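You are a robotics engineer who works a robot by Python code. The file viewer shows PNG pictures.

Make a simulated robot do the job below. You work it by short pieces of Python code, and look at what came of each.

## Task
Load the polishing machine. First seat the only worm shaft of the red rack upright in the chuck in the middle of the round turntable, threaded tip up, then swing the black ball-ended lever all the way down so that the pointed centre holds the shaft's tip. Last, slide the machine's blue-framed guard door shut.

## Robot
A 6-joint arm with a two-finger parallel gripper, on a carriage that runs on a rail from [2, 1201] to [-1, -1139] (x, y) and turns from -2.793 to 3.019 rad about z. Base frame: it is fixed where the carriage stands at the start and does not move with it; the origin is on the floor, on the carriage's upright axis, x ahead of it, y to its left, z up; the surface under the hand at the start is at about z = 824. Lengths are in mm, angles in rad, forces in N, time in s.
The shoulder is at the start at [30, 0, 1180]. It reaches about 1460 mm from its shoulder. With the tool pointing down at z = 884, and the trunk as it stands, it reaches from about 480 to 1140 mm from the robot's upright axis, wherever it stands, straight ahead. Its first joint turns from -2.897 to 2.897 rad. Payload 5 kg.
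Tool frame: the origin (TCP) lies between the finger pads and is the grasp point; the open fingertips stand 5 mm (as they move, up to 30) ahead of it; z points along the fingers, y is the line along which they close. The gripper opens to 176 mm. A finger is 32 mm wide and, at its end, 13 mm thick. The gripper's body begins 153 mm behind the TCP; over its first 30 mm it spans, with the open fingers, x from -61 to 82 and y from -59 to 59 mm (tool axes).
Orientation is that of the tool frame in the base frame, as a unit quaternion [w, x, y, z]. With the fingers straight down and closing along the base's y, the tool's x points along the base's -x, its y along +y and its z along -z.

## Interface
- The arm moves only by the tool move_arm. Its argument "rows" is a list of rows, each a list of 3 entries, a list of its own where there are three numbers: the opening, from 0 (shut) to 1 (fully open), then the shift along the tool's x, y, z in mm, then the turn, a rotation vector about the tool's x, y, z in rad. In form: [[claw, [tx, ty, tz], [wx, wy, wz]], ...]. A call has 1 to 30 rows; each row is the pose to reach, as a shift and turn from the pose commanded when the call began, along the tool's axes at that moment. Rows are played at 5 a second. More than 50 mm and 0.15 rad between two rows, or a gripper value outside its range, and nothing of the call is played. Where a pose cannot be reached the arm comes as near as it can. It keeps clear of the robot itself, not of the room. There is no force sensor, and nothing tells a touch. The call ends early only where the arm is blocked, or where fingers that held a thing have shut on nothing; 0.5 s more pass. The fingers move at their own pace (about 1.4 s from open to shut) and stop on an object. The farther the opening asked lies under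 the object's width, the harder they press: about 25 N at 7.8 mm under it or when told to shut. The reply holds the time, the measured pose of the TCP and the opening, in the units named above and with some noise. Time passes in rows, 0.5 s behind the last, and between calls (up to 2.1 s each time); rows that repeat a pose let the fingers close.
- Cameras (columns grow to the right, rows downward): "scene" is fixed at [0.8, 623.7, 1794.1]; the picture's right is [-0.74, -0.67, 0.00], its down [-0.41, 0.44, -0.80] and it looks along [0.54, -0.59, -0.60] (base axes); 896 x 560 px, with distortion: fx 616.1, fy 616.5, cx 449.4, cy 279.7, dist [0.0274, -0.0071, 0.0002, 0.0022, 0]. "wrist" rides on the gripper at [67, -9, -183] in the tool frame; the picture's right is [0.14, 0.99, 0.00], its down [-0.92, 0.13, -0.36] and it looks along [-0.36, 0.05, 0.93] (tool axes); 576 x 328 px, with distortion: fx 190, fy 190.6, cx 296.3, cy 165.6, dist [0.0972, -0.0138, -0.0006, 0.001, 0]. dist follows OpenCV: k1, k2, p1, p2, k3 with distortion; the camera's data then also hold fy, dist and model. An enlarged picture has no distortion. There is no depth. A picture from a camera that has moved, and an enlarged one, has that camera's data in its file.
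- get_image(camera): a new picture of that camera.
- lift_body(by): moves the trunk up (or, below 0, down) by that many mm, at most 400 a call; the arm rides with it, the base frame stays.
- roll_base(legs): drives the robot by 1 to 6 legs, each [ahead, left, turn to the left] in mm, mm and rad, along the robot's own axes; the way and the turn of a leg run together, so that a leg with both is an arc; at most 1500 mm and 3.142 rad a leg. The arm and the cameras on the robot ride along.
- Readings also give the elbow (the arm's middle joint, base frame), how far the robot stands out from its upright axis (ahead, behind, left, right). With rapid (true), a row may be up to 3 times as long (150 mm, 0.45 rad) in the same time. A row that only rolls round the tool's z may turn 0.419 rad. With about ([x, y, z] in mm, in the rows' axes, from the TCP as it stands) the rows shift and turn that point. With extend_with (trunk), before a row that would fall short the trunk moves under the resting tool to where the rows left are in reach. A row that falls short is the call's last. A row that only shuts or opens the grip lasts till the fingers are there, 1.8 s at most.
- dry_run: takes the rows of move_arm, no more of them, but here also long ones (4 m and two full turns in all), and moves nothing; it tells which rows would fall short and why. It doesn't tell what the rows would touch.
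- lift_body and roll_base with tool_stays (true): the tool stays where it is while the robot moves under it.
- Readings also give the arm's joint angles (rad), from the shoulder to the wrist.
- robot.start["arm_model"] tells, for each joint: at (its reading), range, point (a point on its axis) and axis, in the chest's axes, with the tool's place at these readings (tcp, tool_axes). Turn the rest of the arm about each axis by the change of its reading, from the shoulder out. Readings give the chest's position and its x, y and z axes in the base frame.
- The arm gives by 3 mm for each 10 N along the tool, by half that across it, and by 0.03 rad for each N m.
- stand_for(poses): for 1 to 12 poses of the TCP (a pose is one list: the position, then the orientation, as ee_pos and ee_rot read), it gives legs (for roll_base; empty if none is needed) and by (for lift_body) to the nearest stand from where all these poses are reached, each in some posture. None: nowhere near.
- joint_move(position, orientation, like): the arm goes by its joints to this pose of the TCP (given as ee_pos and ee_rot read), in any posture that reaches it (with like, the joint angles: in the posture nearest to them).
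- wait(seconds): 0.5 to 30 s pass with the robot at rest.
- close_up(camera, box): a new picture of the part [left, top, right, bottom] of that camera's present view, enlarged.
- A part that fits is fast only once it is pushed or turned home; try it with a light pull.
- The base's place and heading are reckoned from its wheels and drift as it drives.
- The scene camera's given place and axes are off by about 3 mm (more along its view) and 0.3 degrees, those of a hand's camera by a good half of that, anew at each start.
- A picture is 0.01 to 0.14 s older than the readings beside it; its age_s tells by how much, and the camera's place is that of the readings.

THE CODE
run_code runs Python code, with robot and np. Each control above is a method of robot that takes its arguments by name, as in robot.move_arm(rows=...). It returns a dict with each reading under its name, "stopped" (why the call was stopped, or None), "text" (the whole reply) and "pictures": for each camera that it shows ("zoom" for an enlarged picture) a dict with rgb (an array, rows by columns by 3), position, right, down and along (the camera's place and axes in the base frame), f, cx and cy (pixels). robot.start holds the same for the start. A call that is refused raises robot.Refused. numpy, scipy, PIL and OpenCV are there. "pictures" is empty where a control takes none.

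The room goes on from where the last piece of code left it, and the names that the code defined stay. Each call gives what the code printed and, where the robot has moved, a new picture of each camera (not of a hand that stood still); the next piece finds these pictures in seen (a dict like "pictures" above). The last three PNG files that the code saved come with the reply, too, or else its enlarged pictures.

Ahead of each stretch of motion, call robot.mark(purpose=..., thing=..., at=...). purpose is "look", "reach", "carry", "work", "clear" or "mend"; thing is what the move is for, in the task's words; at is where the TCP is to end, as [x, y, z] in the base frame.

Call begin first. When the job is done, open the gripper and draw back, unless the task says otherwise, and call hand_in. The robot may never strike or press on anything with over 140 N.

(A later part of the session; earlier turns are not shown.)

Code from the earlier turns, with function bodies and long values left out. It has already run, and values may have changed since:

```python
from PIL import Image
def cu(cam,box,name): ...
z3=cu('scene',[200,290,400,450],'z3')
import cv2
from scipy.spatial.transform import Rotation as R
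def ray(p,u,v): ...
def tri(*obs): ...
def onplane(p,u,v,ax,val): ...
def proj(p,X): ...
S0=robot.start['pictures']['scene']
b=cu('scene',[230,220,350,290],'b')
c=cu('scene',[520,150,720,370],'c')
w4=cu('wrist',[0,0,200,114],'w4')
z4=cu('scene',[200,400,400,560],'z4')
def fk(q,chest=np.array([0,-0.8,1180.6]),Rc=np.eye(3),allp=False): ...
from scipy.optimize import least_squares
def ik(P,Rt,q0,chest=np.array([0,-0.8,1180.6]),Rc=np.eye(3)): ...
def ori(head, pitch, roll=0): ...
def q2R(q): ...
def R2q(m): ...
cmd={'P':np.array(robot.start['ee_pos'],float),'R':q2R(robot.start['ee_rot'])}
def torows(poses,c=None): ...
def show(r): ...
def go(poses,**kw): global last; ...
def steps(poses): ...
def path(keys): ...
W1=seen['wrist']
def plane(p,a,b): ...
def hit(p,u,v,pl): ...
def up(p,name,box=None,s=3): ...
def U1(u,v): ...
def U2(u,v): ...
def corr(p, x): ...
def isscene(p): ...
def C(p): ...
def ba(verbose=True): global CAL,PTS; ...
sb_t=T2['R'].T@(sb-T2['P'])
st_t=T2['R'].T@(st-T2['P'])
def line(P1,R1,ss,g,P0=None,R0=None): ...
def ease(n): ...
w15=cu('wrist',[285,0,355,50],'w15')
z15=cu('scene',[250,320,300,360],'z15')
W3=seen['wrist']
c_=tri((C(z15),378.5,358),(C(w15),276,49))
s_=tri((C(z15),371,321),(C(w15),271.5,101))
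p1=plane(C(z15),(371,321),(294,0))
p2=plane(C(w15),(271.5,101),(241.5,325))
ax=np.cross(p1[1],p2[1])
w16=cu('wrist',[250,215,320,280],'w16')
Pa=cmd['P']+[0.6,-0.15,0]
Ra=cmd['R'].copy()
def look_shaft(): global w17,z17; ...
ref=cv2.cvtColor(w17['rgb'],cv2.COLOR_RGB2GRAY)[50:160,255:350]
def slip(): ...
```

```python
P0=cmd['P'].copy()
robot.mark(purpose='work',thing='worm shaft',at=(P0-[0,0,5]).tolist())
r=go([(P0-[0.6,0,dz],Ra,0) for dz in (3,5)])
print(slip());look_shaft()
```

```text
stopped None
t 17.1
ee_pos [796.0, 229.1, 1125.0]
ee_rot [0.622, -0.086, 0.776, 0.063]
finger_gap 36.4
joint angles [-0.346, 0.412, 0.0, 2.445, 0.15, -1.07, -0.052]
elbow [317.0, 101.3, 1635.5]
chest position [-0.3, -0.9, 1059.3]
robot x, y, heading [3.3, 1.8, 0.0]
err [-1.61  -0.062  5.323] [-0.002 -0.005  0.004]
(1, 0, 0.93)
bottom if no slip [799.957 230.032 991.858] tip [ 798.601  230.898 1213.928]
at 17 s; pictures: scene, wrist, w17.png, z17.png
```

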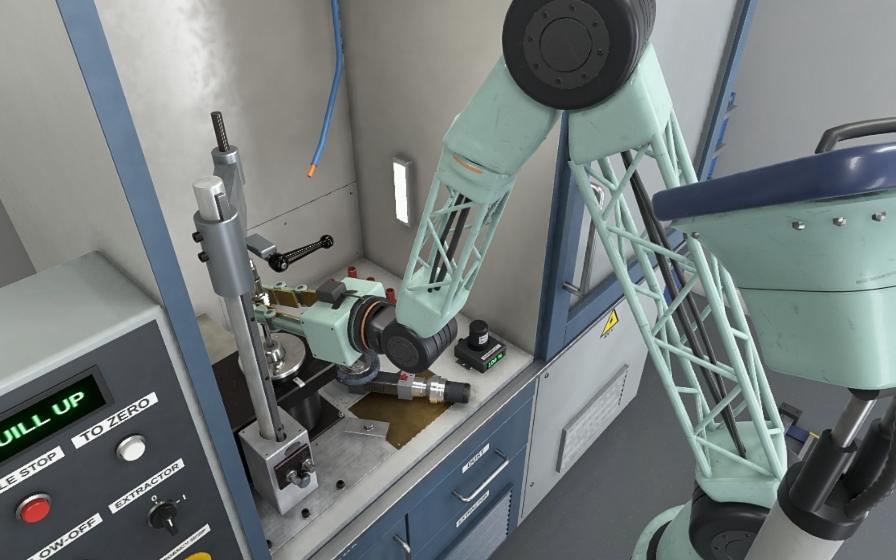

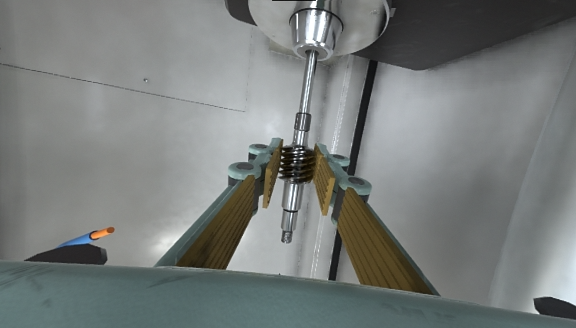

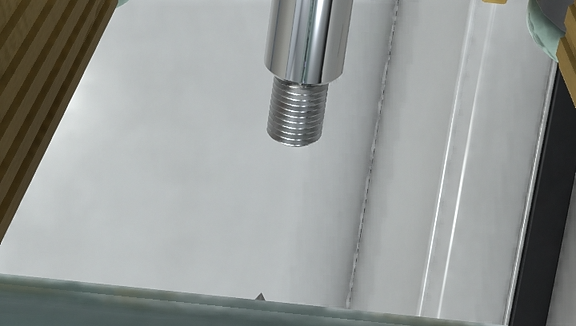

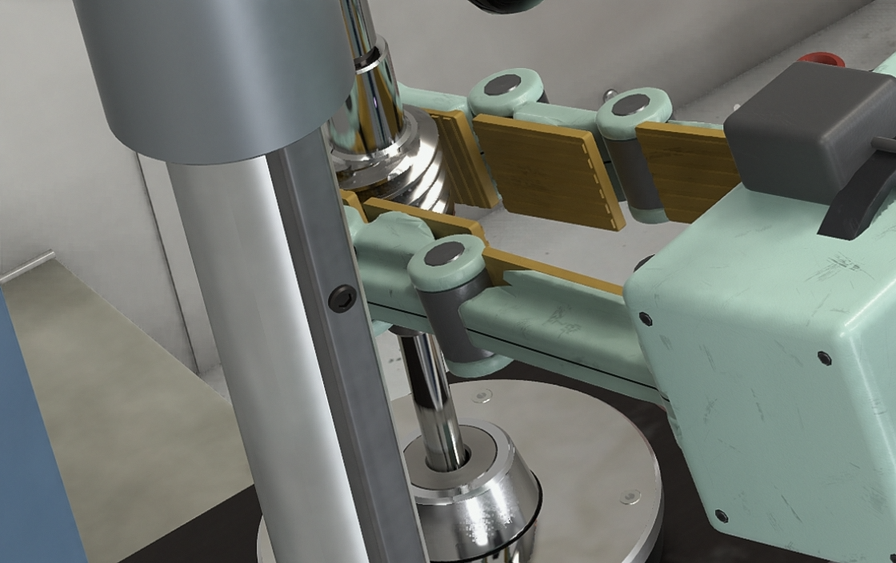

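```python
def shaft_pic():
    return robot.close_up(camera='scene',box=[245,255,285,305])['pictures']['zoom']
sA=shaft_pic();Image.fromarray(sA['rgb']).save('sA.png')
P0=cmd['P'].copy()
robot.mark(purpose='work',thing='worm shaft',at=(P0-[0,0,2.5]).tolist())
r=go([(P0-[0,0,2.5],Ra,0)])
print(slip());sB=shaft_pic();Image.fromarray(sB['rgb']).save('sB.png')
```

```text
stopped None
t 17.7
ee_pos [797.1, 228.4, 1123.9]
ee_rot [0.624, -0.085, 0.774, 0.066]
finger_gap 36.4
joint angles [-0.342, 0.417, 0.0, 2.447, 0.143, -1.084, -0.044]
elbow [318.9, 101.9, 1635.3]
chest position [-0.3, -0.9, 1059.2]
robot x, y, heading [3.3, 1.8, 0.0]
err [-0.51  -0.762  6.723] [ 0.004 -0.01   0.006]
(0, 3, 0.93)
at 18 s; pictures: scene, wrist, sA.png, sB.png
```

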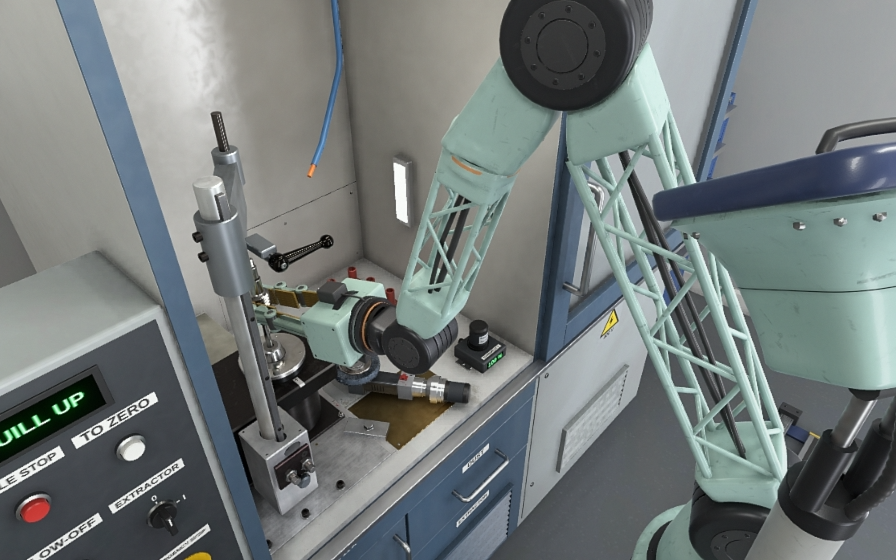

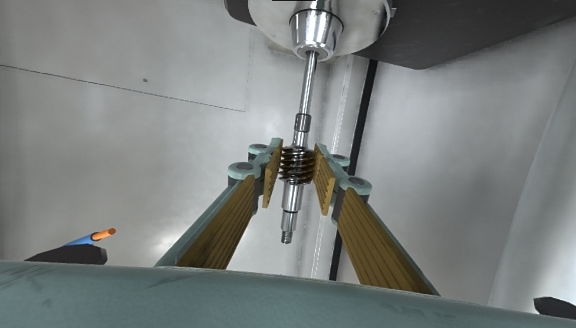

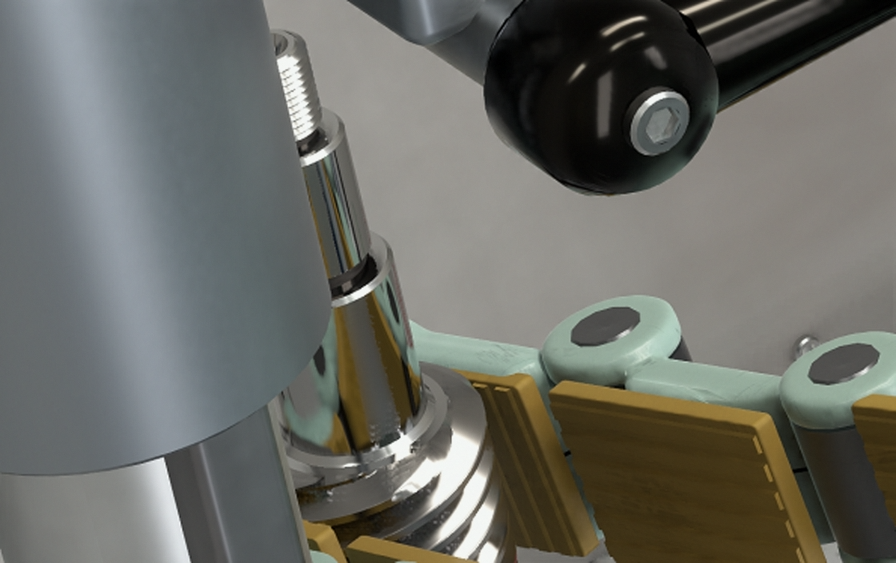

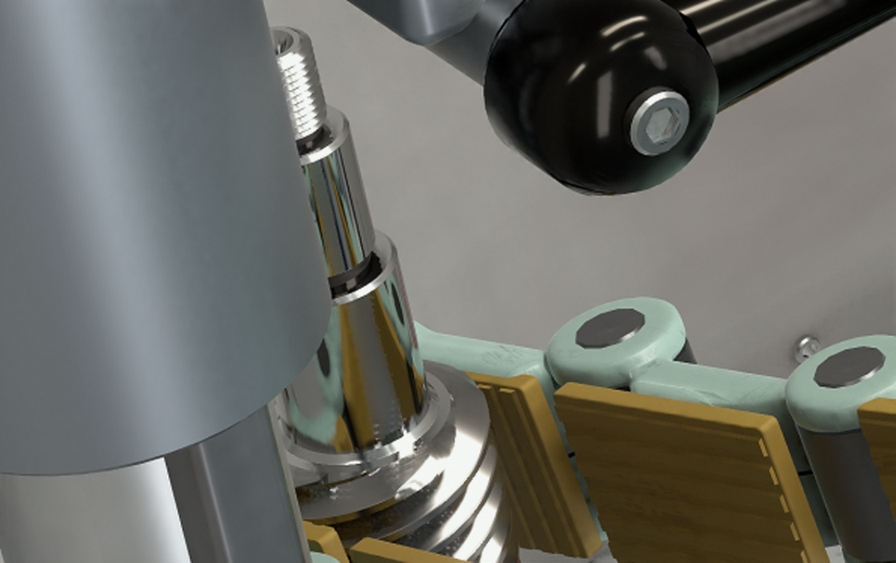

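```python
P0=cmd['P'].copy();Pr=P0+[0,0,6.3]
robot.mark(purpose='clear',thing='worm shaft',at=Pr.tolist())
r=go([(Pr,Ra,0),(Pr,Ra,66/176)])
sC=shaft_pic();Image.fromarray(sC['rgb']).save('sC.png')
w18=cu('wrist',[250,215,320,280],'w18')
camR=q2R(last['ee_rot']).T@np.array([w18['right'],w18['down'],w18['along']]).T;camP=q2R(last['ee_rot']).T@(w18['position']-last['ee_pos'])
def vcam(P,Rm):
    q=dict(W1);q['position']=np.array(P)+Rm@camP;q['right'],q['down'],q['along']=(Rm@camR).T;return q
ims=[]
for P,o in [((565,160,1290),(12,28,-90)),((565,130,1280),(12,28,-90)),((560,150,1305),(10,28,-90)),((565,140,1275),(12,28,-45))]:
    im=W1['rgb'].copy();v=vcam(P,ori(*o))
    for X in range(620,721,20):
        for uv,col in [((363,336),(255,0,0)),((721,181),(0,0,255))]:
            cv2.circle(im,tuple(int(t) for t in proj(v,onplane(C(b),*uv,0,X))),4,col,-1)
    ims.append(im)
Image.fromarray(np.vstack([np.hstack(ims[:2]),np.hstack(ims[2:])])).save('sim.png')
```

```text
stopped None
t 18.5
ee_pos [797.8, 229.2, 1122.5]
ee_rot [0.621, -0.084, 0.777, 0.062]
finger_gap 65.7
joint angles [-0.346, 0.415, 0.0, 2.445, 0.154, -1.072, -0.051]
elbow [315.3, 104.1, 1636.2]
chest position [0.2, -0.7, 1059.1]
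robot x, y, heading [3.3, 1.8, 0.0]
err [ 0.19   0.038 -0.977] [-0.001 -0.003 -0.   ]
w18 (326, 576, 3) {'position': array([ 608.3,  179.5, 1098.4]), 'right': array([-0.236,  0.961, -0.143]), 'down': array([-0.175,  0.102,  0.979]), 'along': array([0.956, 0.257, 0.144]), 'f': 1001.8, 'cx': 346.8, 'cy': -257.0, 'age_s': 0.041}
at 19 s; pictures: scene, wrist, sC.png, w18.png, sim.png
```

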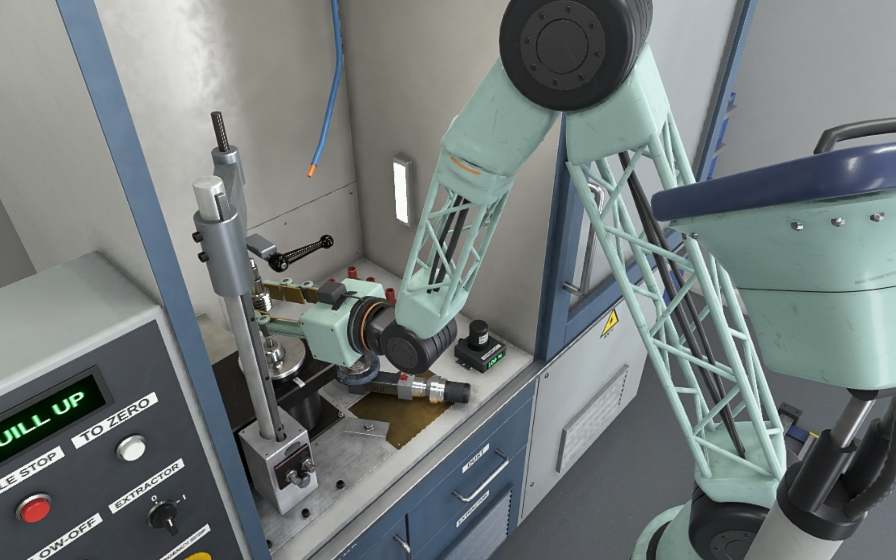

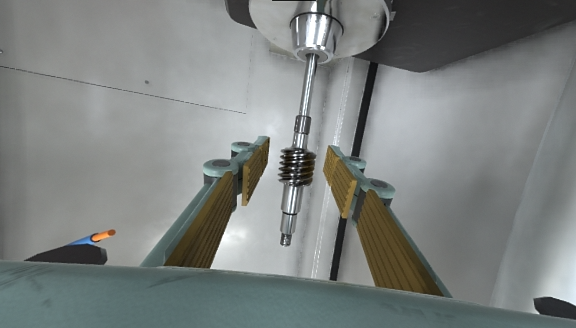

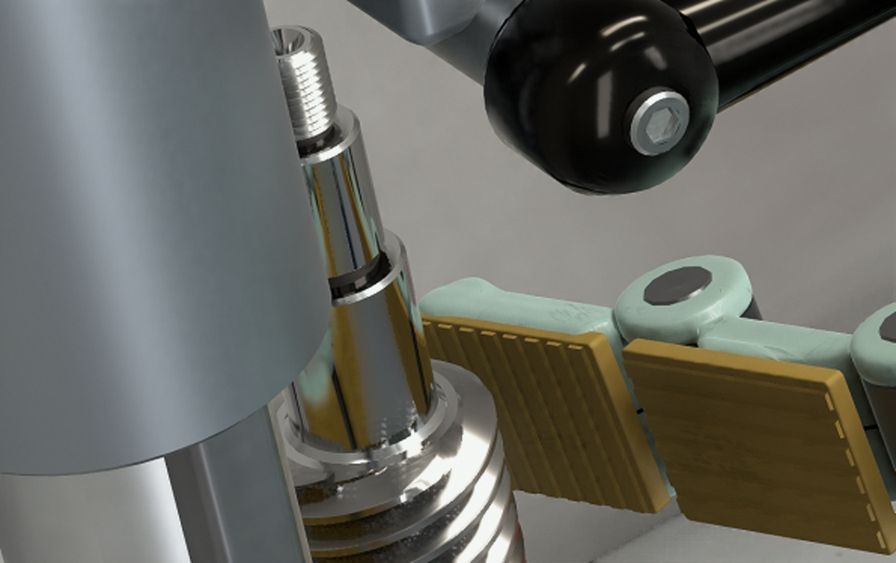

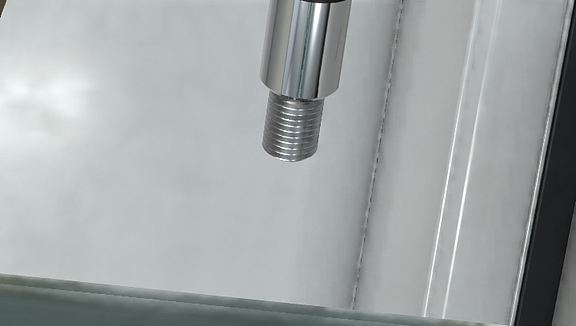

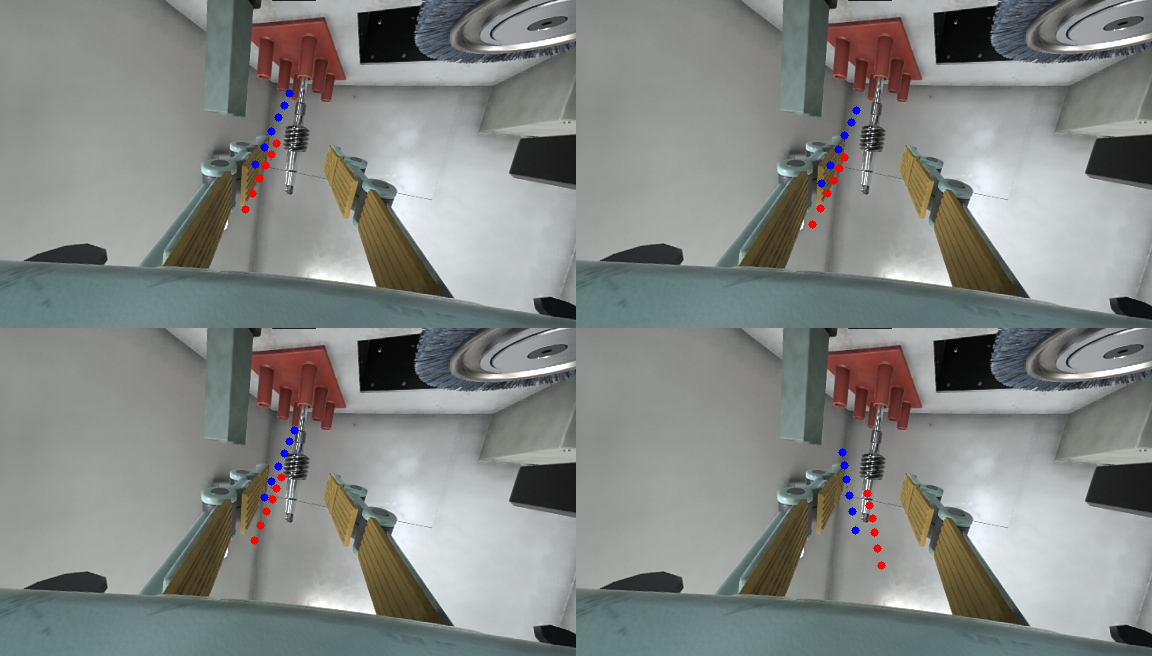

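```python
print('tip',tri((C(sC),291,45),(C(w18),290,152)))
print('centre',onplane(C(w16),286,139,0,799))
E=R.from_matrix(Ra);zz=Ra[:,2];h0=np.degrees(np.arctan2(zz[1],zz[0]));p0=-np.degrees(np.arcsin(zz[2]));r0=np.degrees(R.from_matrix(ori(h0,p0).T@Ra).as_rotvec()[2]);print(h0,p0,r0)
P0=cmd['P'].copy()
keys=[(0,*P0,h0,p0,r0,66),(3,738,214,1132,12,19,0,66),(6,660,183,1165,12,33,0,66),(9,595,155,1225,12,35,-22,66),(12,565,142,1280,12,30,-50,66)]
pp=path(keys);print(steps(pp));print(robot.dry_run(rows=torows(pp))['text'])
ch=np.array([1,-0.7,1058.2]);q=np.array(last['joint angles'])
def boxdist(X,P,Rm,lo,hi):
    x=Rm.T@(X-P);return np.linalg.norm(np.maximum(0,np.maximum(np.array(lo)-x,x-np.array(hi))))
def parts(g):
    h=g*88
    return {'body':([-40,-59,-237],[40,59,-153]),'box':([-61,-20,-208],[-38,20,-164]),'cam':([38,-30,-225],[92,12,-170]),'wrist':([-55,-60,-385],[55,60,-237]),'fL':([-19,h,-153],[19,h+32,-10]),'fR':([-19,-h-32,-153],[19,-h,-10]),'tL':([-16,h,-10],[16,h+15,30]),'tR':([-16,-h-15,-10],[16,-h,30])}
def clear(X,P,Rm,g):
    return min((round(boxdist(X,P,Rm,*bx),1),n) for n,bx in parts(g).items())
cand=[onplane(C(b),*uv,0,X) for X in range(600,731,10) for uv in [(363,336),(540,260),(721,181)]]
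shaftpts=[np.array([799,230.4,z]) for z in range(1020,1215,10)]
for P,Rm,g in pp:
    q,ok,e=ik(P,Rm,q,ch)
    print(P.round(),q,ok,min(clear(X,P,Rm,g) for X in cand),min(clear(X,P,Rm,g) for X in shaftpts))
```

```text
tip (array([ 796.757,  230.251, 1212.902]), [0.95, 0.95])
centre [ 799.     230.134 1251.271]
11.919946468886986 12.909246284062206 -0.35709477880937135
(np.float64(33.021319221327374), 0.180578947837079)
would fall short: row 6, 7, 8, 9, 10, 11, 12 (row 6: the arm would meet the robot's body; short by 21.0 mm and 0.035 rad; another posture of the arm reaches the last pose; with extend_with the robot looks for a place from which the rows are in reach)
[ 780.  226. 1125.] [-0.353  0.382  0.     2.47   0.162 -1.037 -0.051] True (np.float64(56.9), 'box') (np.float64(32.3), 'tL')
[ 760.  220. 1128.] [-0.356  0.339  0.     2.494  0.17  -0.981 -0.054] True (np.float64(58.6), 'box') (np.float64(32.5), 'tL')
[ 738.  214. 1132.] [-0.358  0.286  0.     2.515  0.179 -0.903 -0.063] True (np.float64(61.7), 'box') (np.float64(41.9), 'tL')
[ 713.  205. 1139.] [-0.355  0.207  0.     2.517  0.197 -0.747 -0.087] True (np.float64(60.1), 'box') (np.float64(61.4), 'tL')
[ 686.  194. 1151.] [-0.347  0.114  0.     2.499  0.236 -0.535 -0.136] True (np.float64(54.5), 'box') (np.float64(86.9), 'tL')
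[ 660.  183. 1165.] [-0.339  0.039  0.     2.49   0.287 -0.393 -0.195] True (np.float64(60.5), 'box') (np.float64(113.0), 'tL')
[ 636.  173. 1183.] [-0.333 -0.029  0.     2.498  0.335 -0.317 -0.318] True (np.float64(65.7), 'tR') (np.float64(139.7), 'tL')
[ 613.  163. 1204.] [-0.327 -0.101  0.     2.497  0.424 -0.236 -0.567] True (np.float64(59.3), 'tR') (np.float64(167.1), 'tL')
[ 595.  155. 1225.] [-0.321 -0.16   0.     2.489  0.569 -0.17  -0.882] True (np.float64(56.0), 'tR') (np.float64(184.9), 'tR')
[ 582.  149. 1244.] [-0.318 -0.207  0.     2.485  0.707 -0.138 -1.175] True (np.float64(54.1), 'tR') (np.float64(199.3), 'tR')
[ 572.  145. 1262.] [-0.317 -0.249  0.     2.491  0.732 -0.135 -1.367] True (np.float64(53.6), 'tR') (np.float64(213.4), 'tR')
[ 565.  142. 1280.] [-0.317 -0.281  0.     2.5    0.653 -0.154 -1.466] True (np.float64(53.1), 'tR') (np.float64(225.7), 'tR')
at 19 s; pictures: scene, wrist
```

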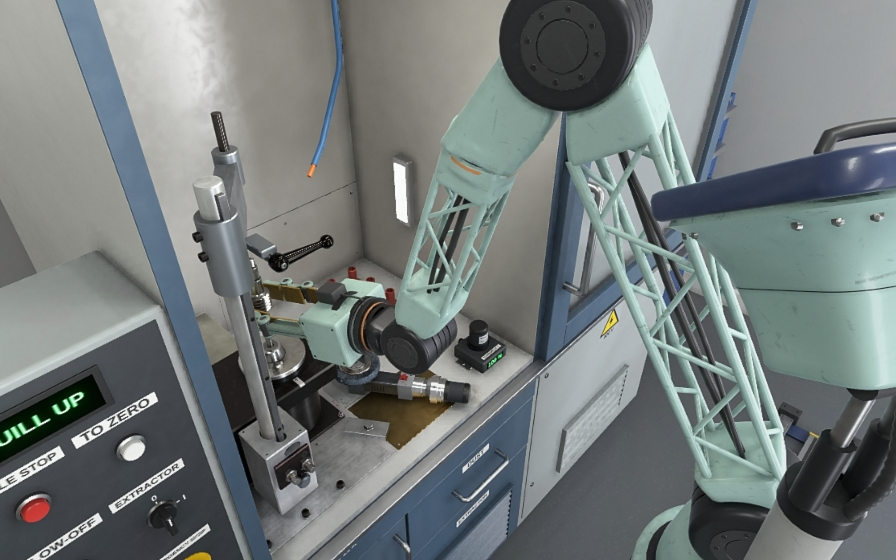

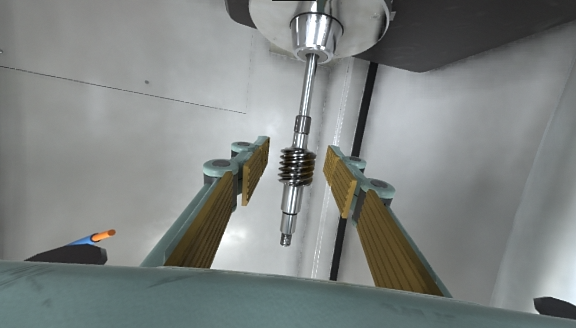

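```python
print('handle lower',tri((C(c),352,362),(C(w4),163,22)))
Hx=470
for uv in [(396,106),(352,362),(347,85),(308,347)]: print(onplane(C(c),*uv,1,-288))
for yc in (-300,-380,-450):
    print(yc);ch=np.array([1,yc,1058.2]);q=np.array([-0.9,0.5,0,2.2,1.0,-0.9,-0.6])
    for P,o in [((713,205,1139),(12,24,0)),((565,142,1280),(12,25,-50)),((660,165,1276),(12,22,-90)),((660,255,1190),(12,22,0)),((560,235,1230),(12,22,0)),((420,130,1150),(5,28,0))]:
        q,ok,e=ik(np.array(P),ori(*o),q,ch);print(P,q,ok)
for yc in (-700,-760,-820):
    ch=np.array([1,yc,1058.2]);q=np.array([-1.1,0.5,0,2.2,1.0,-0.9,-0.6])
    for P,o in [((400,-288,1140),(0,28,0)),((465,-288,1110),(0,28,0))]:
        q,ok,e=ik(np.array(P),ori(*o),q,ch);print(yc,P,q,ok)
```

```text
handle lower (array([ 467.107, -295.624, 1016.101]), [0.05, 0.05])
[ 462.048 -288.    1252.559]
[ 463.202 -288.    1022.621]
[ 502.847 -288.    1254.463]
[ 503.928 -288.    1016.554]
-300
(713, 205, 1139) [-0.854  0.39   0.     2.167  0.96  -0.735 -0.518] True
(565, 142, 1280) [-1.009  0.04   0.     2.273  1.395 -0.72  -1.801] True
(660, 165, 1276) [-0.886  0.157  0.     2.176  1.197 -0.673 -2.384] True
(660, 255, 1190) [-0.983  0.344  0.     2.125  1.156 -0.786 -0.663] True
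(560, 235, 1230) [-1.121  0.215  0.     2.219  1.319 -0.858 -0.746] True
(420, 130, 1150) [-1.337  0.154  0.     2.471  1.558 -0.993 -0.593] True
-380
(713, 205, 1139) [-0.936  0.457  0.     2.033  1.116 -0.741 -0.639] True
(565, 142, 1280) [-1.091  0.137  0.     2.15   1.486 -0.778 -1.851] True
(660, 165, 1276) [-0.973  0.241  0.     2.052  1.323 -0.723 -2.472] True
(660, 255, 1190) [-1.05   0.423  0.     1.979  1.283 -0.805 -0.771] True
(560, 235, 1230) [-1.18   0.306  0.     2.074  1.414 -0.886 -0.826] True
(420, 130, 1150) [-1.375  0.245  0.     2.324  1.626 -1.014 -0.659] True
-450
(713, 205, 1139) [-0.994  0.521  0.     1.903  1.243 -0.75  -0.75 ] True
(565, 142, 1280) [-1.147  0.222  0.     2.03   1.558 -0.819 -1.902] True
(660, 165, 1276) [-1.035  0.319  0.     1.931  1.42  -0.76  -2.55 ] True
(660, 255, 1190) [-1.099  0.496  0.     1.839  1.387 -0.822 -0.871] True
(560, 235, 1230) [-1.22   0.386  0.     1.936  1.491 -0.907 -0.904] True
(420, 130, 1150) [-1.399  0.323  0.     2.188  1.68  -1.032 -0.725] True
-700 (400, -288, 1140) [-1.39   0.175  0.     2.476  1.664 -1.06  -0.56 ] True
-700 (465, -288, 1110) [-1.243  0.246  0.     2.475  1.49  -0.995 -0.479] True
-760 (400, -288, 1140) [-1.413  0.242  0.     2.365  1.707 -1.076 -0.609] True
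-760 (465, -288, 1110) [-1.282  0.304  0.     2.363  1.56  -1.009 -0.543] True
-820 (400, -288, 1140) [-1.43   0.308  0.     2.248  1.748 -1.093 -0.664] True
-820 (465, -288, 1110) [-1.313  0.364  0.     2.247  1.622 -1.025 -0.61 ] True
at 19 s; pictures: none, as the robot has not moved
```

```python
P0=cmd['P'].copy()
keys=[(0,*P0,h0,p0,r0,66),(1,P0[0]-12,P0[1]-2.5,P0[2]+1.5,12,13.5,r0,66),(3,738,216,1133,12,19,0,66),(5,703,200,1143,12,26,0,66)]
pp=path(keys);t=robot.dry_run(rows=torows(pp))['text'];print(steps(pp),t)
if t.startswith('every'):
    robot.mark(purpose='clear',thing='worm shaft',at=[703,200,1143])
    r=go(pp)
    robot.mark(purpose='reach',thing='black ball-ended lever',at=[565,142,1280])
    r=robot.roll_base(legs=[[0,-430,0]],tool_stays=True);print(r['text']);last=r
    cmd['P']=np.array(r['ee_pos'],float);cmd['R']=q2R(r['ee_rot'])
```

```text
(np.float64(26.145048350925627), 0.06455536570814047) every row is in reach
stopped None
t 20.0
ee_pos [699.6, 199.6, 1141.4]
ee_rot [0.528, -0.089, 0.843, 0.055]
finger_gap 65.7
joint angles [-0.349, 0.173, 0.0, 2.52, 0.201, -0.679, -0.098]
elbow [175.1, 53.9, 1690.1]
chest position [0.0, -0.3, 1058.4]
robot x, y, heading [3.3, 1.8, 0.0]
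err [-3.4 -0.4 -1.6] [-0.001 -0.002  0.   ]
t: 23.9
ee_pos: [699.2, 199.1, 1140.7]
ee_rot: [0.527, -0.09, 0.843, 0.055]
finger_gap: 65.7
joint angles: [-0.688, 0.271, 0.0, 2.353, 0.717, -0.682, -0.374]
elbow: [197.6, -34.5, 1671.2]
trunk travel left (down, up): [-26.0, 324.0]
robot x, y, heading: [1.7, -174.8, 0.004]
stands out: [742.0, 247.0, 1606.0, 1195.0]
chest position: [0.3, -174.4, 1059.2]
chest axes: [[1.0, 0.003, 0.0], [-0.003, 1.0, -0.0002], [0.0, 0.0002, 1.0]]
cut short: leg 1
at 24 s; pictures: scene, wrist
```

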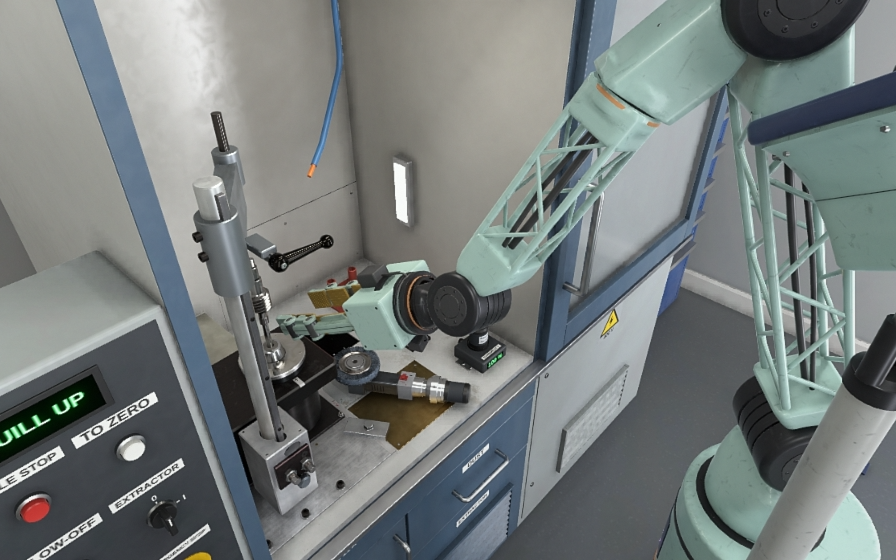

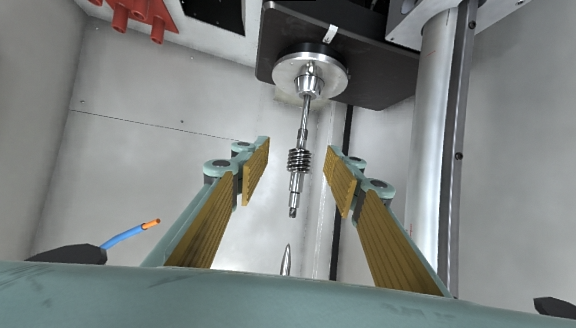

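```python
W4=seen['wrist']
print({k:v for k,v in last.items() if k not in('text','pictures')})
def chest():
    return np.array(last['chest position'],float),np.array(last['chest axes'],float).T
qc=np.array(last['joint angles'])
def tryq(qt,n=10):
    ch,Rc=chest();qc=np.array(last['joint angles'])
    pp=[(*fk(qc+(np.array(qt)-qc)*s,ch,Rc),66/176) for s in np.linspace(0,1,n+1)[1:]]
    return robot.dry_run(rows=torows(pp))['text']
# the rest of the roll as an equivalent tool shift
print(robot.dry_run(rows=torows([(cmd['P']+[0,dy,0],cmd['R'],66/176) for dy in range(20,280,20)]))['text'])
for q1 in (-0.5,-0.7,-0.9,-1.1,-1.3):
    for q2 in (0.05,0.15,0.25,0.35,0.45):
        q=qc.copy();q[0]=q1;q[1]=q2;q[3]=2.1
        print(q1,q2,tryq(q)[:110])
```

```text
{'stopped': None, 't': 23.9, 'ee_pos': [699.2, 199.1, 1140.7], 'ee_rot': [0.527, -0.09, 0.843, 0.055], 'finger_gap': 65.7, 'joint angles': [-0.688, 0.271, 0.0, 2.353, 0.717, -0.682, -0.374], 'elbow': [197.6, -34.5, 1671.2], 'trunk travel left (down, up)': [-26.0, 324.0], 'robot x, y, heading': [1.7, -174.8, 0.004], 'stands out': [742.0, 247.0, 1606.0, 1195.0], 'chest position': [0.3, -174.4, 1059.2], 'chest axes': [[1.0, 0.003, 0.0], [-0.003, 1.0, -0.0002], [0.0, 0.0002, 1.0]], 'cut short': 'leg 1'}
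would fall short: row 2, 3, 4, 5, 6, 7, 8, 9, 10, 11, 12, 13 (row 2: the arm would meet the robot's body; short by 7.0 mm and 0.0 rad; the last pose is in reach with the trunk moved by 50.0 mm; with extend_with the robot looks for a place from which the rows are in reach)
-0.5 0.05 would fall short: row 4, 5, 6, 7, 8, 9, 10 (row 4: the arm would meet the robot's body; short by 4.0 mm and 0.
-0.5 0.15 every row is in reach
-0.5 0.25 every row is in reach
-0.5 0.35 every row is in reach
-0.5 0.45 every row is in reach
-0.7 0.05 would fall short: row 2, 3, 4, 5, 6, 7, 8, 9, 10 (row 2: the arm would meet the robot's body; short by 23.0 mm
-0.7 0.15 would fall short: row 3, 4, 5, 6, 7, 8, 9, 10 (row 3: the arm would meet the robot's body; short by 16.0 mm an
-0.7 0.25 every row is in reach
-0.7 0.35 every row is in reach
-0.7 0.45 every row is in reach
-0.9 0.05 would fall short: row 1, 2, 3, 4, 5, 6, 7, 8, 9, 10 (row 1: the arm would meet the robot's body; short by 11.0
-0.9 0.15 would fall short: row 2, 3, 4, 5, 6, 7, 8, 9, 10 (row 2: the arm would meet the robot's body; short by 35.0 mm
-0.9 0.25 would fall short: row 2, 3, 4, 5, 6, 7, 8, 9, 10 (row 2: the arm would meet the robot's body; short by 20.0 mm
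-0.9 0.35 would fall short: row 3, 4, 5, 6, 7, 8, 9, 10 (row 3: the arm would meet the robot's body; short by 22.0 mm an
-0.9 0.45 would fall short: row 4, 5, 6, 7, 8, 9, 10 (row 4: the arm would meet the robot's body; short by 3.0 mm and 0.
-1.1 0.05 would fall short: row 1, 2, 3, 4, 5, 6, 7, 8, 9, 10 (row 1: the arm would meet the robot's body; short by 25.0
-1.1 0.15 would fall short: row 1, 2, 3, 4, 5, 6, 7, 8, 9, 10 (row 1: the arm would meet the robot's body; short by 19.0
-1.1 0.25 would fall short: row 1, 2, 3, 4, 5, 6, 7, 8, 9, 10 (row 1: the arm would meet the robot's body; short by 13.0
-1.1 0.35 would fall short: row 1, 2, 3, 4, 5, 6, 7, 8, 9, 10 (row 1: the arm would meet the robot's body; short by 5.0 
-1.1 0.45 would fall short: row 2, 3, 4, 5, 6, 7, 8, 9, 10 (row 2: the arm would meet the robot's body; short by 32.0 mm
-1.3 0.05 would fall short: row 1, 2, 3, 4, 5, 6, 7, 8, 9, 10 (row 1: the arm would meet the robot's body; short by 39.0
-1.3 0.15 would fall short: row 1, 2, 3, 4, 5, 6, 7, 8, 9, 10 (row 1: the arm would meet the robot's body; short by 34.0
-1.3 0.25 would fall short: row 1, 2, 3, 4, 5, 6, 7, 8, 9, 10 (row 1: the arm would meet the robot's body; short by 30.0
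-1.3 0.35 would fall short: row 1, 2, 3, 4, 5, 6, 7, 8, 9, 10 (row 1: the arm would meet the robot's body; short by 24.0
-1.3 0.45 would fall short: row 1, 2, 3, 4, 5, 6, 7, 8, 9, 10 (row 1: the arm would meet the robot's body; short by 19.0
at 24 s; pictures: scene, wrist
```

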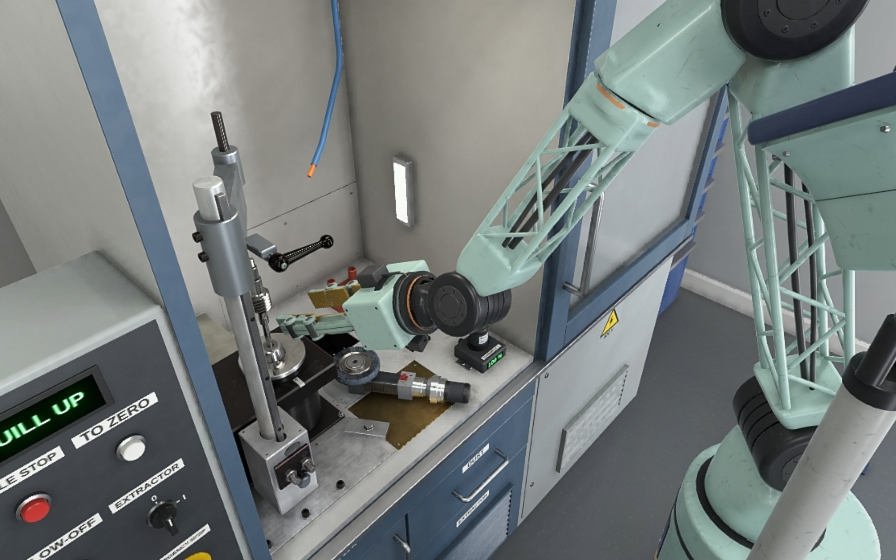

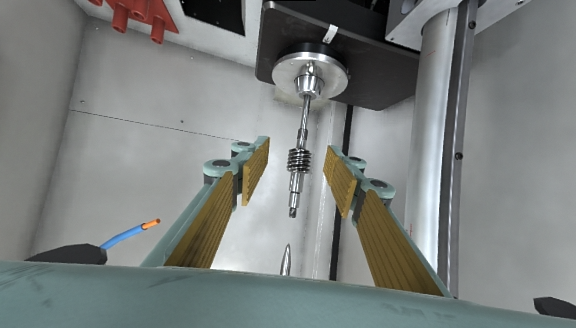

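```python
def tryq2(q1):
    ch,Rc=chest();qc=np.array(last['joint angles'])
    qa=qc.copy();qa[0]=q1;qa[1]=0.5;qa[3]=2.1
    qs=[qc+(qa-qc)*s for s in np.linspace(0,1,11)[1:]]
    for k in range(1,17):
        q=qa.copy();q[1]=0.5-0.05*k;qs.append(q)
    return robot.dry_run(rows=torows([(*fk(q,ch,Rc),66/176) for q in qs]))['text']
import re
for q1 in (-0.3,0,0.2,0.4,0.6,0.9):
    t=tryq2(q1);m=re.search(r'row (\d+)',t)
    print(q1,(round(0.5-0.05*(int(m.group(1))-10),2),t[t.find('('):][:60]) if m else t)
```

```text
-0.3 (0.05, "(row 19: the arm would meet the robot's body; short by 29.0 ")
0 (0.0, "(row 20: the arm would meet the robot's body; short by 43.0 ")
0.2 (0.0, "(row 20: the arm would meet the robot's body; short by 25.0 ")
0.4 (0.0, "(row 20: the arm would meet the robot's body; short by 13.0 ")
0.6 (0.0, "(row 20: the arm would meet the robot's body; short by 6.0 m")
0.9 (-0.05, "(row 21: the arm would meet the robot's body; short by 38.0 ")
at 24 s; pictures: scene, wrist
```

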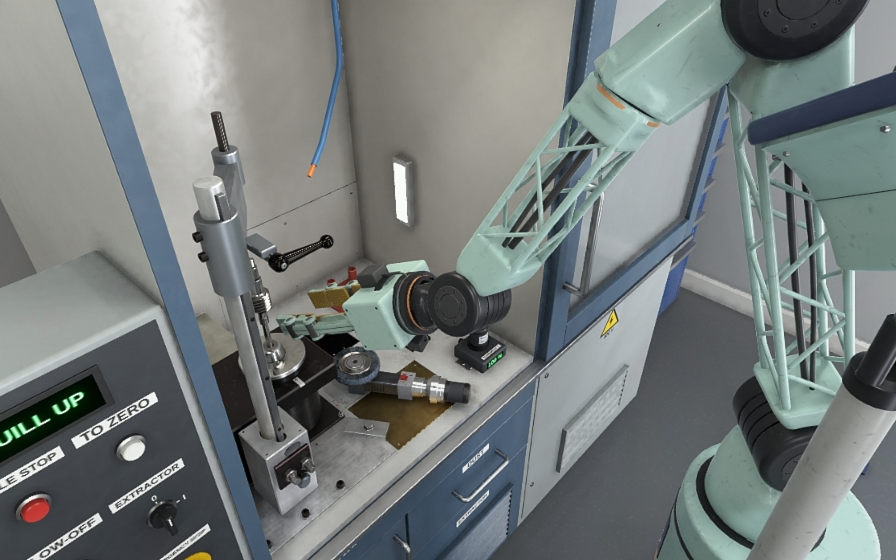

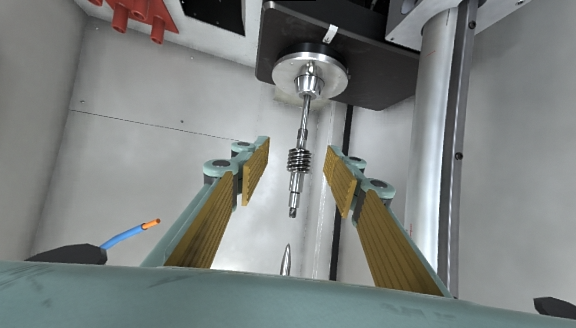

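```python
robot.mark(purpose='reach',thing='black ball-ended lever',at=[565,142,1280])
hd=1.2
r=robot.roll_base(legs=[[0,0,hd-0.004],[-270*np.sin(hd),-270*np.cos(hd),0]],tool_stays=True);print(r['text']);last=r
cmd['P']=np.array(r['ee_pos'],float);cmd['R']=q2R(r['ee_rot'])
def hpr(Rm):
    zz=Rm[:,2];h0=np.degrees(np.arctan2(zz[1],zz[0]));p0=-np.degrees(np.arcsin(zz[2]));return h0,p0,np.degrees(R.from_matrix(ori(h0,p0).T@Rm).as_rotvec()[2])
keys=[(0,*cmd['P'],*hpr(cmd['R']),66),(4,620,168,1185,12,27,-15,66),(9,565,142,1278,12,27,-50,66)]
pp=path(keys);print(steps(pp));print(robot.dry_run(rows=torows(pp))['text'])
q=np.array(last['joint angles'])
for P,Rm,g in pp:
    q,ok,e=ik(P,Rm,q,*chest())
    print(P.round(),q,ok,min(clear(X,P,Rm,g) for X in cand))
```

```text
t: 39.3
ee_pos: [701.5, 202.6, 1141.2]
ee_rot: [0.528, -0.09, 0.843, 0.056]
finger_gap: 65.7
joint angles: [0.211, 0.48, 0.0, 1.955, 1.218, -0.7, -0.745]
elbow: [208.1, -136.3, 1615.2]
trunk travel left (down, up): [-26.0, 324.0]
robot x, y, heading: [-1.9, -443.3, 1.155]
stands out: [1769.0, 906.0, 871.0, 495.0]
chest position: [-0.1, -439.5, 1059.5]
chest axes: [[0.4007, 0.9162, 0.0001], [-0.9162, 0.4007, 0.0], [0.0, -0.0001, 1.0]]
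(np.float64(27.180238875121198), 0.14848755471741062)
every row is in reach
[ 678.  193. 1150.] [ 0.192  0.444  0.     1.993  1.241 -0.708 -0.8  ] True (np.float64(64.9), 'fR')
[ 656.  183. 1160.] [ 0.172  0.409  0.     2.025  1.271 -0.715 -0.877] True (np.float64(67.6), 'fR')
[ 636.  175. 1172.] [ 0.154  0.375  0.     2.05   1.305 -0.72  -0.972] True (np.float64(66.2), 'tR')
[ 620.  168. 1185.] [ 0.138  0.342  0.     2.068  1.337 -0.726 -1.079] True (np.float64(62.5), 'tR')
[ 606.  162. 1200.] [ 0.124  0.311  0.     2.08   1.372 -0.731 -1.203] True (np.float64(59.1), 'tR')
[ 593.  156. 1217.] [ 0.11   0.279  0.     2.086  1.412 -0.736 -1.353] True (np.float64(56.2), 'tR')
[ 582.  150. 1235.] [ 0.097  0.246  0.     2.086  1.458 -0.741 -1.527] True (np.float64(54.6), 'tR')
[ 572.  146. 1256.] [ 0.086  0.215  0.     2.079  1.507 -0.745 -1.721] True (np.float64(53.6), 'tR')
[ 565.  142. 1278.] [ 0.078  0.185  0.     2.065  1.56  -0.75  -1.934] True (np.float64(53.7), 'tR')
at 39 s; pictures: scene, wrist
```

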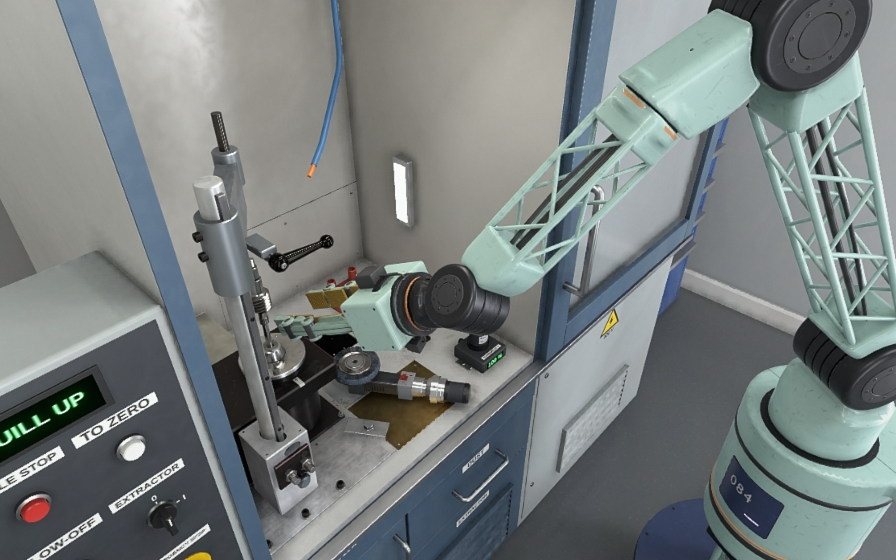

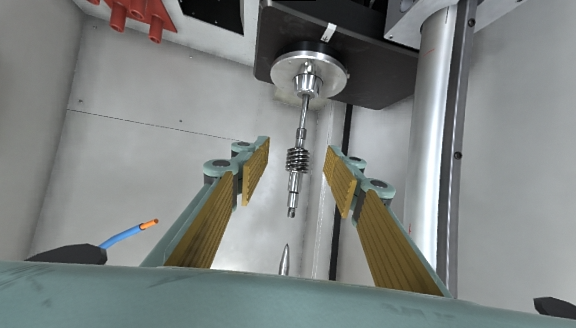

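```python
W5=seen['wrist']
for n in ('chuck','tube','tubemid','tubefar','wallscrew3','wallscrew4'): print(n,proj(C(W5),PTS[n]))
w19=cu('wrist',[250,190,330,280],'w19')
robot.mark(purpose='reach',thing='black ball-ended lever',at=[565,142,1278])
r=go(pp)
w20=cu('wrist',[220,110,360,250],'w20')
```

```text
chuck [306.675  96.861]
tube [111.905 -20.686]
tubemid [137.601  15.847]
tubefar [155.1    41.135]
wallscrew3 [ 80.699 102.063]
wallscrew4 [181.013 121.92 ]
w19 (326, 576, 3) {'position': array([ 511.9,  151.1, 1160.5]), 'right': array([-0.267,  0.956, -0.126]), 'down': array([0.049, 0.144, 0.988]), 'along': array([ 0.962,  0.258, -0.086]), 'f': 716.7, 'cx': 311.3, 'cy': -91.3, 'age_s': 0.054}
stopped None
t 41.6
ee_pos [563.8, 142.7, 1276.3]
ee_rot [0.493, -0.441, 0.731, -0.169]
finger_gap 65.7
joint angles [0.079, 0.185, 0.0, 2.066, 1.559, -0.745, -1.934]
elbow [86.3, -265.7, 1690.7]
chest position [-0.0, -439.3, 1059.5]
robot x, y, heading [-1.9, -443.3, 1.155]
err [-1.2  0.7 -1.7] [-0.001  0.003  0.003]
w20 (326, 576, 3) {'position': array([ 401.7,   47.3, 1328.5]), 'right': array([-0.489,  0.437, -0.755]), 'down': array([-0.262,  0.752,  0.605]), 'along': array([ 0.832,  0.493, -0.253]), 'f': 450.4, 'cx': 302.5, 'cy': 130.2, 'age_s': 0.043}
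at 42 s; pictures: scene, wrist, w19.png, w20.png
```

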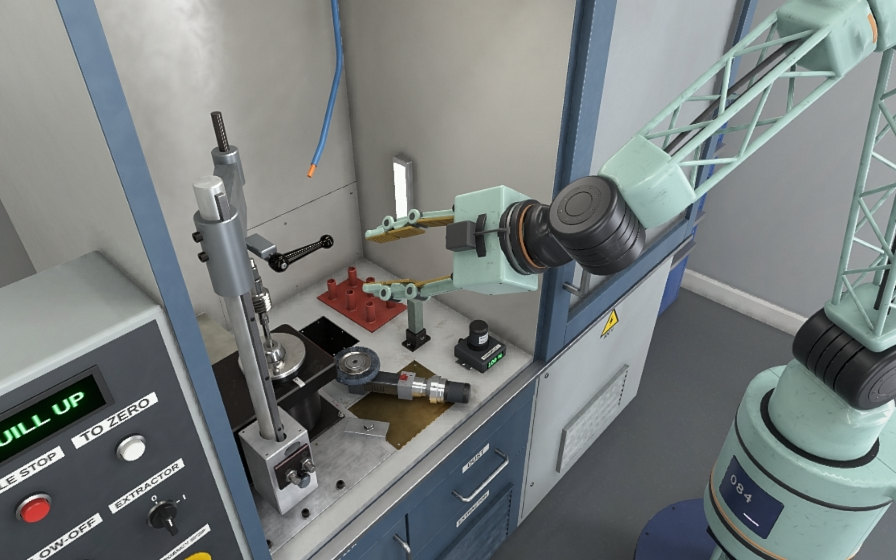

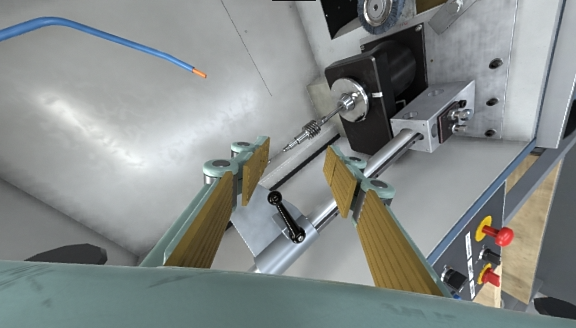

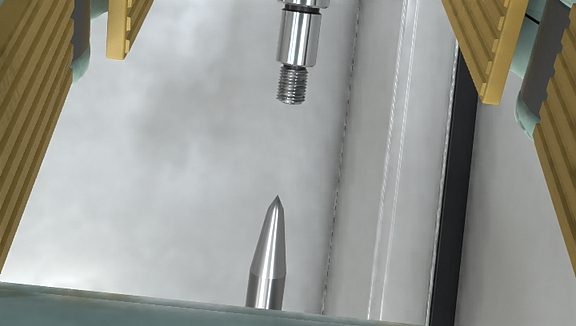

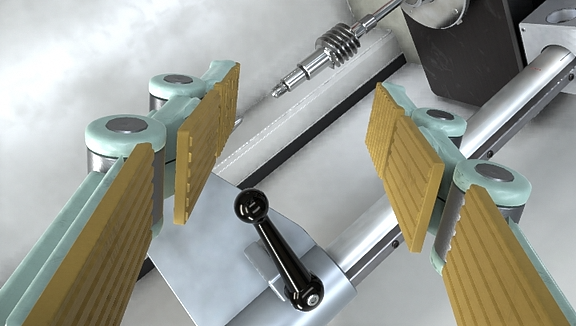

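```python
W6=seen['wrist']
w21=cu('wrist',[255,185,320,250],'w21')
w22=cu('wrist',[400,50,520,150],'w22')
w23=cu('wrist',[265,85,365,165],'w23')
for n in ('bolt1','bolt2','bsR','bsL'): print(n,proj(C(w22),PTS[n]))
print(proj(C(w23),PTS['chuck']),proj(C(w23),[798,230.3,1213]))
print('ball',tri((C(b),721,181),(C(w20),251,206)))
print('hub',tri((C(b),363,336),(C(w20),305,292)))
print('screw',tri((C(b),403,364),(C(w20),313,300)))
```

```text
w21 (326, 576, 3) {'position': array([ 401.7,   47.3, 1328.5]), 'right': array([-0.489,  0.437, -0.755]), 'down': array([-0.262,  0.752,  0.605]), 'along': array([ 0.832,  0.493, -0.253]), 'f': 976.6, 'cx': 332.8, 'cy': -98.8, 'age_s': 0.043}
w22 (326, 576, 3) {'position': array([ 401.7,   47.3, 1328.5]), 'right': array([-0.489,  0.437, -0.755]), 'down': array([-0.262,  0.752,  0.605]), 'along': array([ 0.832,  0.493, -0.253]), 'f': 651.8, 'cx': -230.2, 'cy': 374.5, 'age_s': 0.043}
w23 (326, 576, 3) {'position': array([ 401.7,   47.3, 1328.5]), 'right': array([-0.489,  0.437, -0.755]), 'down': array([-0.262,  0.752,  0.605]), 'along': array([ 0.832,  0.493, -0.253]), 'f': 792.1, 'cx': 211.8, 'cy': 328.9, 'age_s': 0.043}
bolt1 [387.979  66.359]
bolt2 [383.477 183.502]
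bsR [188.703 247.482]
bsL [200.999 330.36 ]
[398.403  93.853] [163.45  271.201]
ball (array([ 624.328,  196.541, 1309.072]), [0.6, 0.6])
hub (array([ 624.236,  277.423, 1314.398]), [0.01, 0.01])
screw (array([ 613.35 ,  276.757, 1313.654]), [0.46, 0.46])
at 42 s; pictures: w21.png, w22.png, w23.png
```

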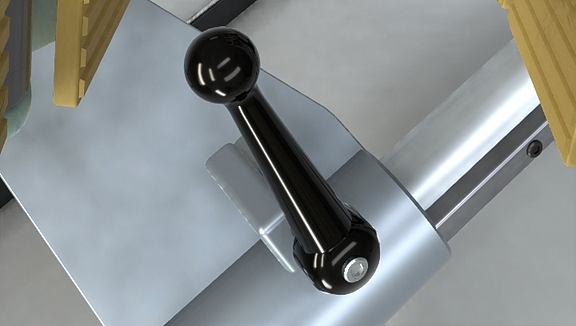

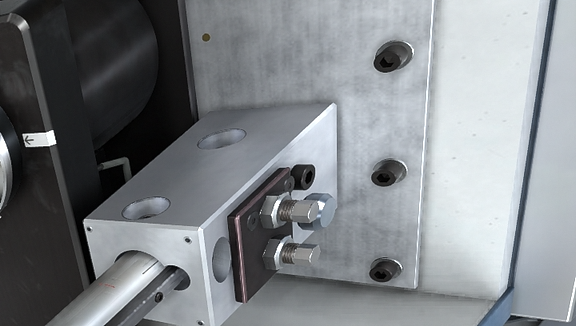

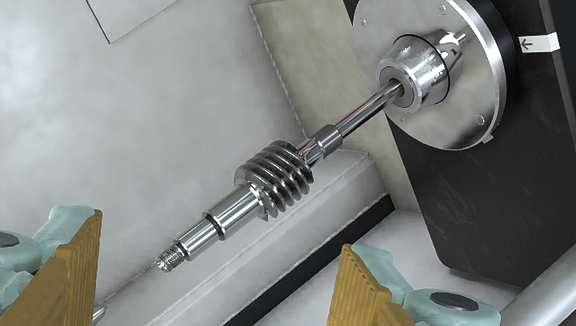

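```python
def shiftcam(p,x):
    Rz=R.from_rotvec([0,0,x[3]]).as_matrix();q=dict(p);c0=np.array([600,200,0.])
    q['position']=c0+Rz@(p['position']-c0)+x[:3]
    for k in('right','down','along'): q[k]=Rz@p[k]
    return q
def fitdrift(obs):
    def f(x): return np.r_[np.concatenate([(proj(shiftcam(C(p),x),X)-[u,v]) for X,p,u,v in obs]),x/[8,8,1,0.01]]
    s=least_squares(f,np.zeros(4),x_scale=[1,1,1,.001]);print('drift',s.x,s.fun.round(1));return s.x
DR=fitdrift([(PTS['bolt1'],w22,387,61),(PTS['bolt2'],w22,383,179),(PTS['bsR'],w22,188,240),(PTS['bsL'],w22,200,323),(PTS['chuck'],w23,396,88),(PTS['ttscrew2'],w23,363,21),(PTS['ttscrew'],w23,444,9)])
def toodom(X):
    c0=np.array([600,200,0.]);return c0+R.from_rotvec([0,0,-DR[3]]).apply(np.array(X)-DR[:3]-c0)
D=lambda p: shiftcam(C(p),DR)
ball,e=tri((C(b),721,181),(D(w21),221.5,66));print(ball,e,toodom(ball))
hub,e=tri((C(b),366,338),(D(w21),339,255));print(hub,e,toodom(hub))
scr,e=tri((C(b),403,364),(D(w21),356,271));print(scr,e)
print('ball dia',75/976.6*((ball-D(w21)['position'])@D(w21)['along']))
print('tip',tri((C(sC),291,45),(D(w23),160.5,265.5),(D(w19),290.5,100)),onplane(D(w19),277.5,194,0,798.2))
print('key screw',tri((C(z3),280,103),(D(w21),534,149)))
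print('col',onplane(C(z4),340,108,2,982))
# bracket edge direction
print(onplane(C(b),112,172,2,1335),onplane(C(b),235,250,2,1335),onplane(C(b),195,120,2,1335),onplane(C(b),338,209,2,1335))
```

```text
drift [-0.414  3.344  1.297  0.005] [ 0.7 -1.  -0.5 -1.1 -0.2  1.4 -0.3  1.7  1.  -1.4  0.1  0.7 -1.3  0.3
 -0.1  0.4  1.3  0.5]
[ 621.646  198.436 1310.816] [0.29, 0.29] [ 622.035  194.981 1309.519]
[ 620.591  278.963 1316.335] [0.13, 0.13] [ 621.385  275.512 1315.038]
[ 610.557  278.372 1315.51 ] [0.17, 0.17]
ball dia 20.091992873536395
tip (array([ 796.01 ,  231.245, 1213.514]), [1.48, 1.37, 2.65]) [ 798.2    233.75  1250.102]
key screw (array([ 638.592,  326.1  , 1236.206]), [0.08, 0.08])
col [665.973 330.903 982.   ]
[ 673.954  292.609 1335.   ] [ 636.126  292.04  1335.   ] [ 677.794  272.512 1335.   ] [ 633.62   272.089 1335.   ]
at 42 s; pictures: none, as the robot has not moved
```

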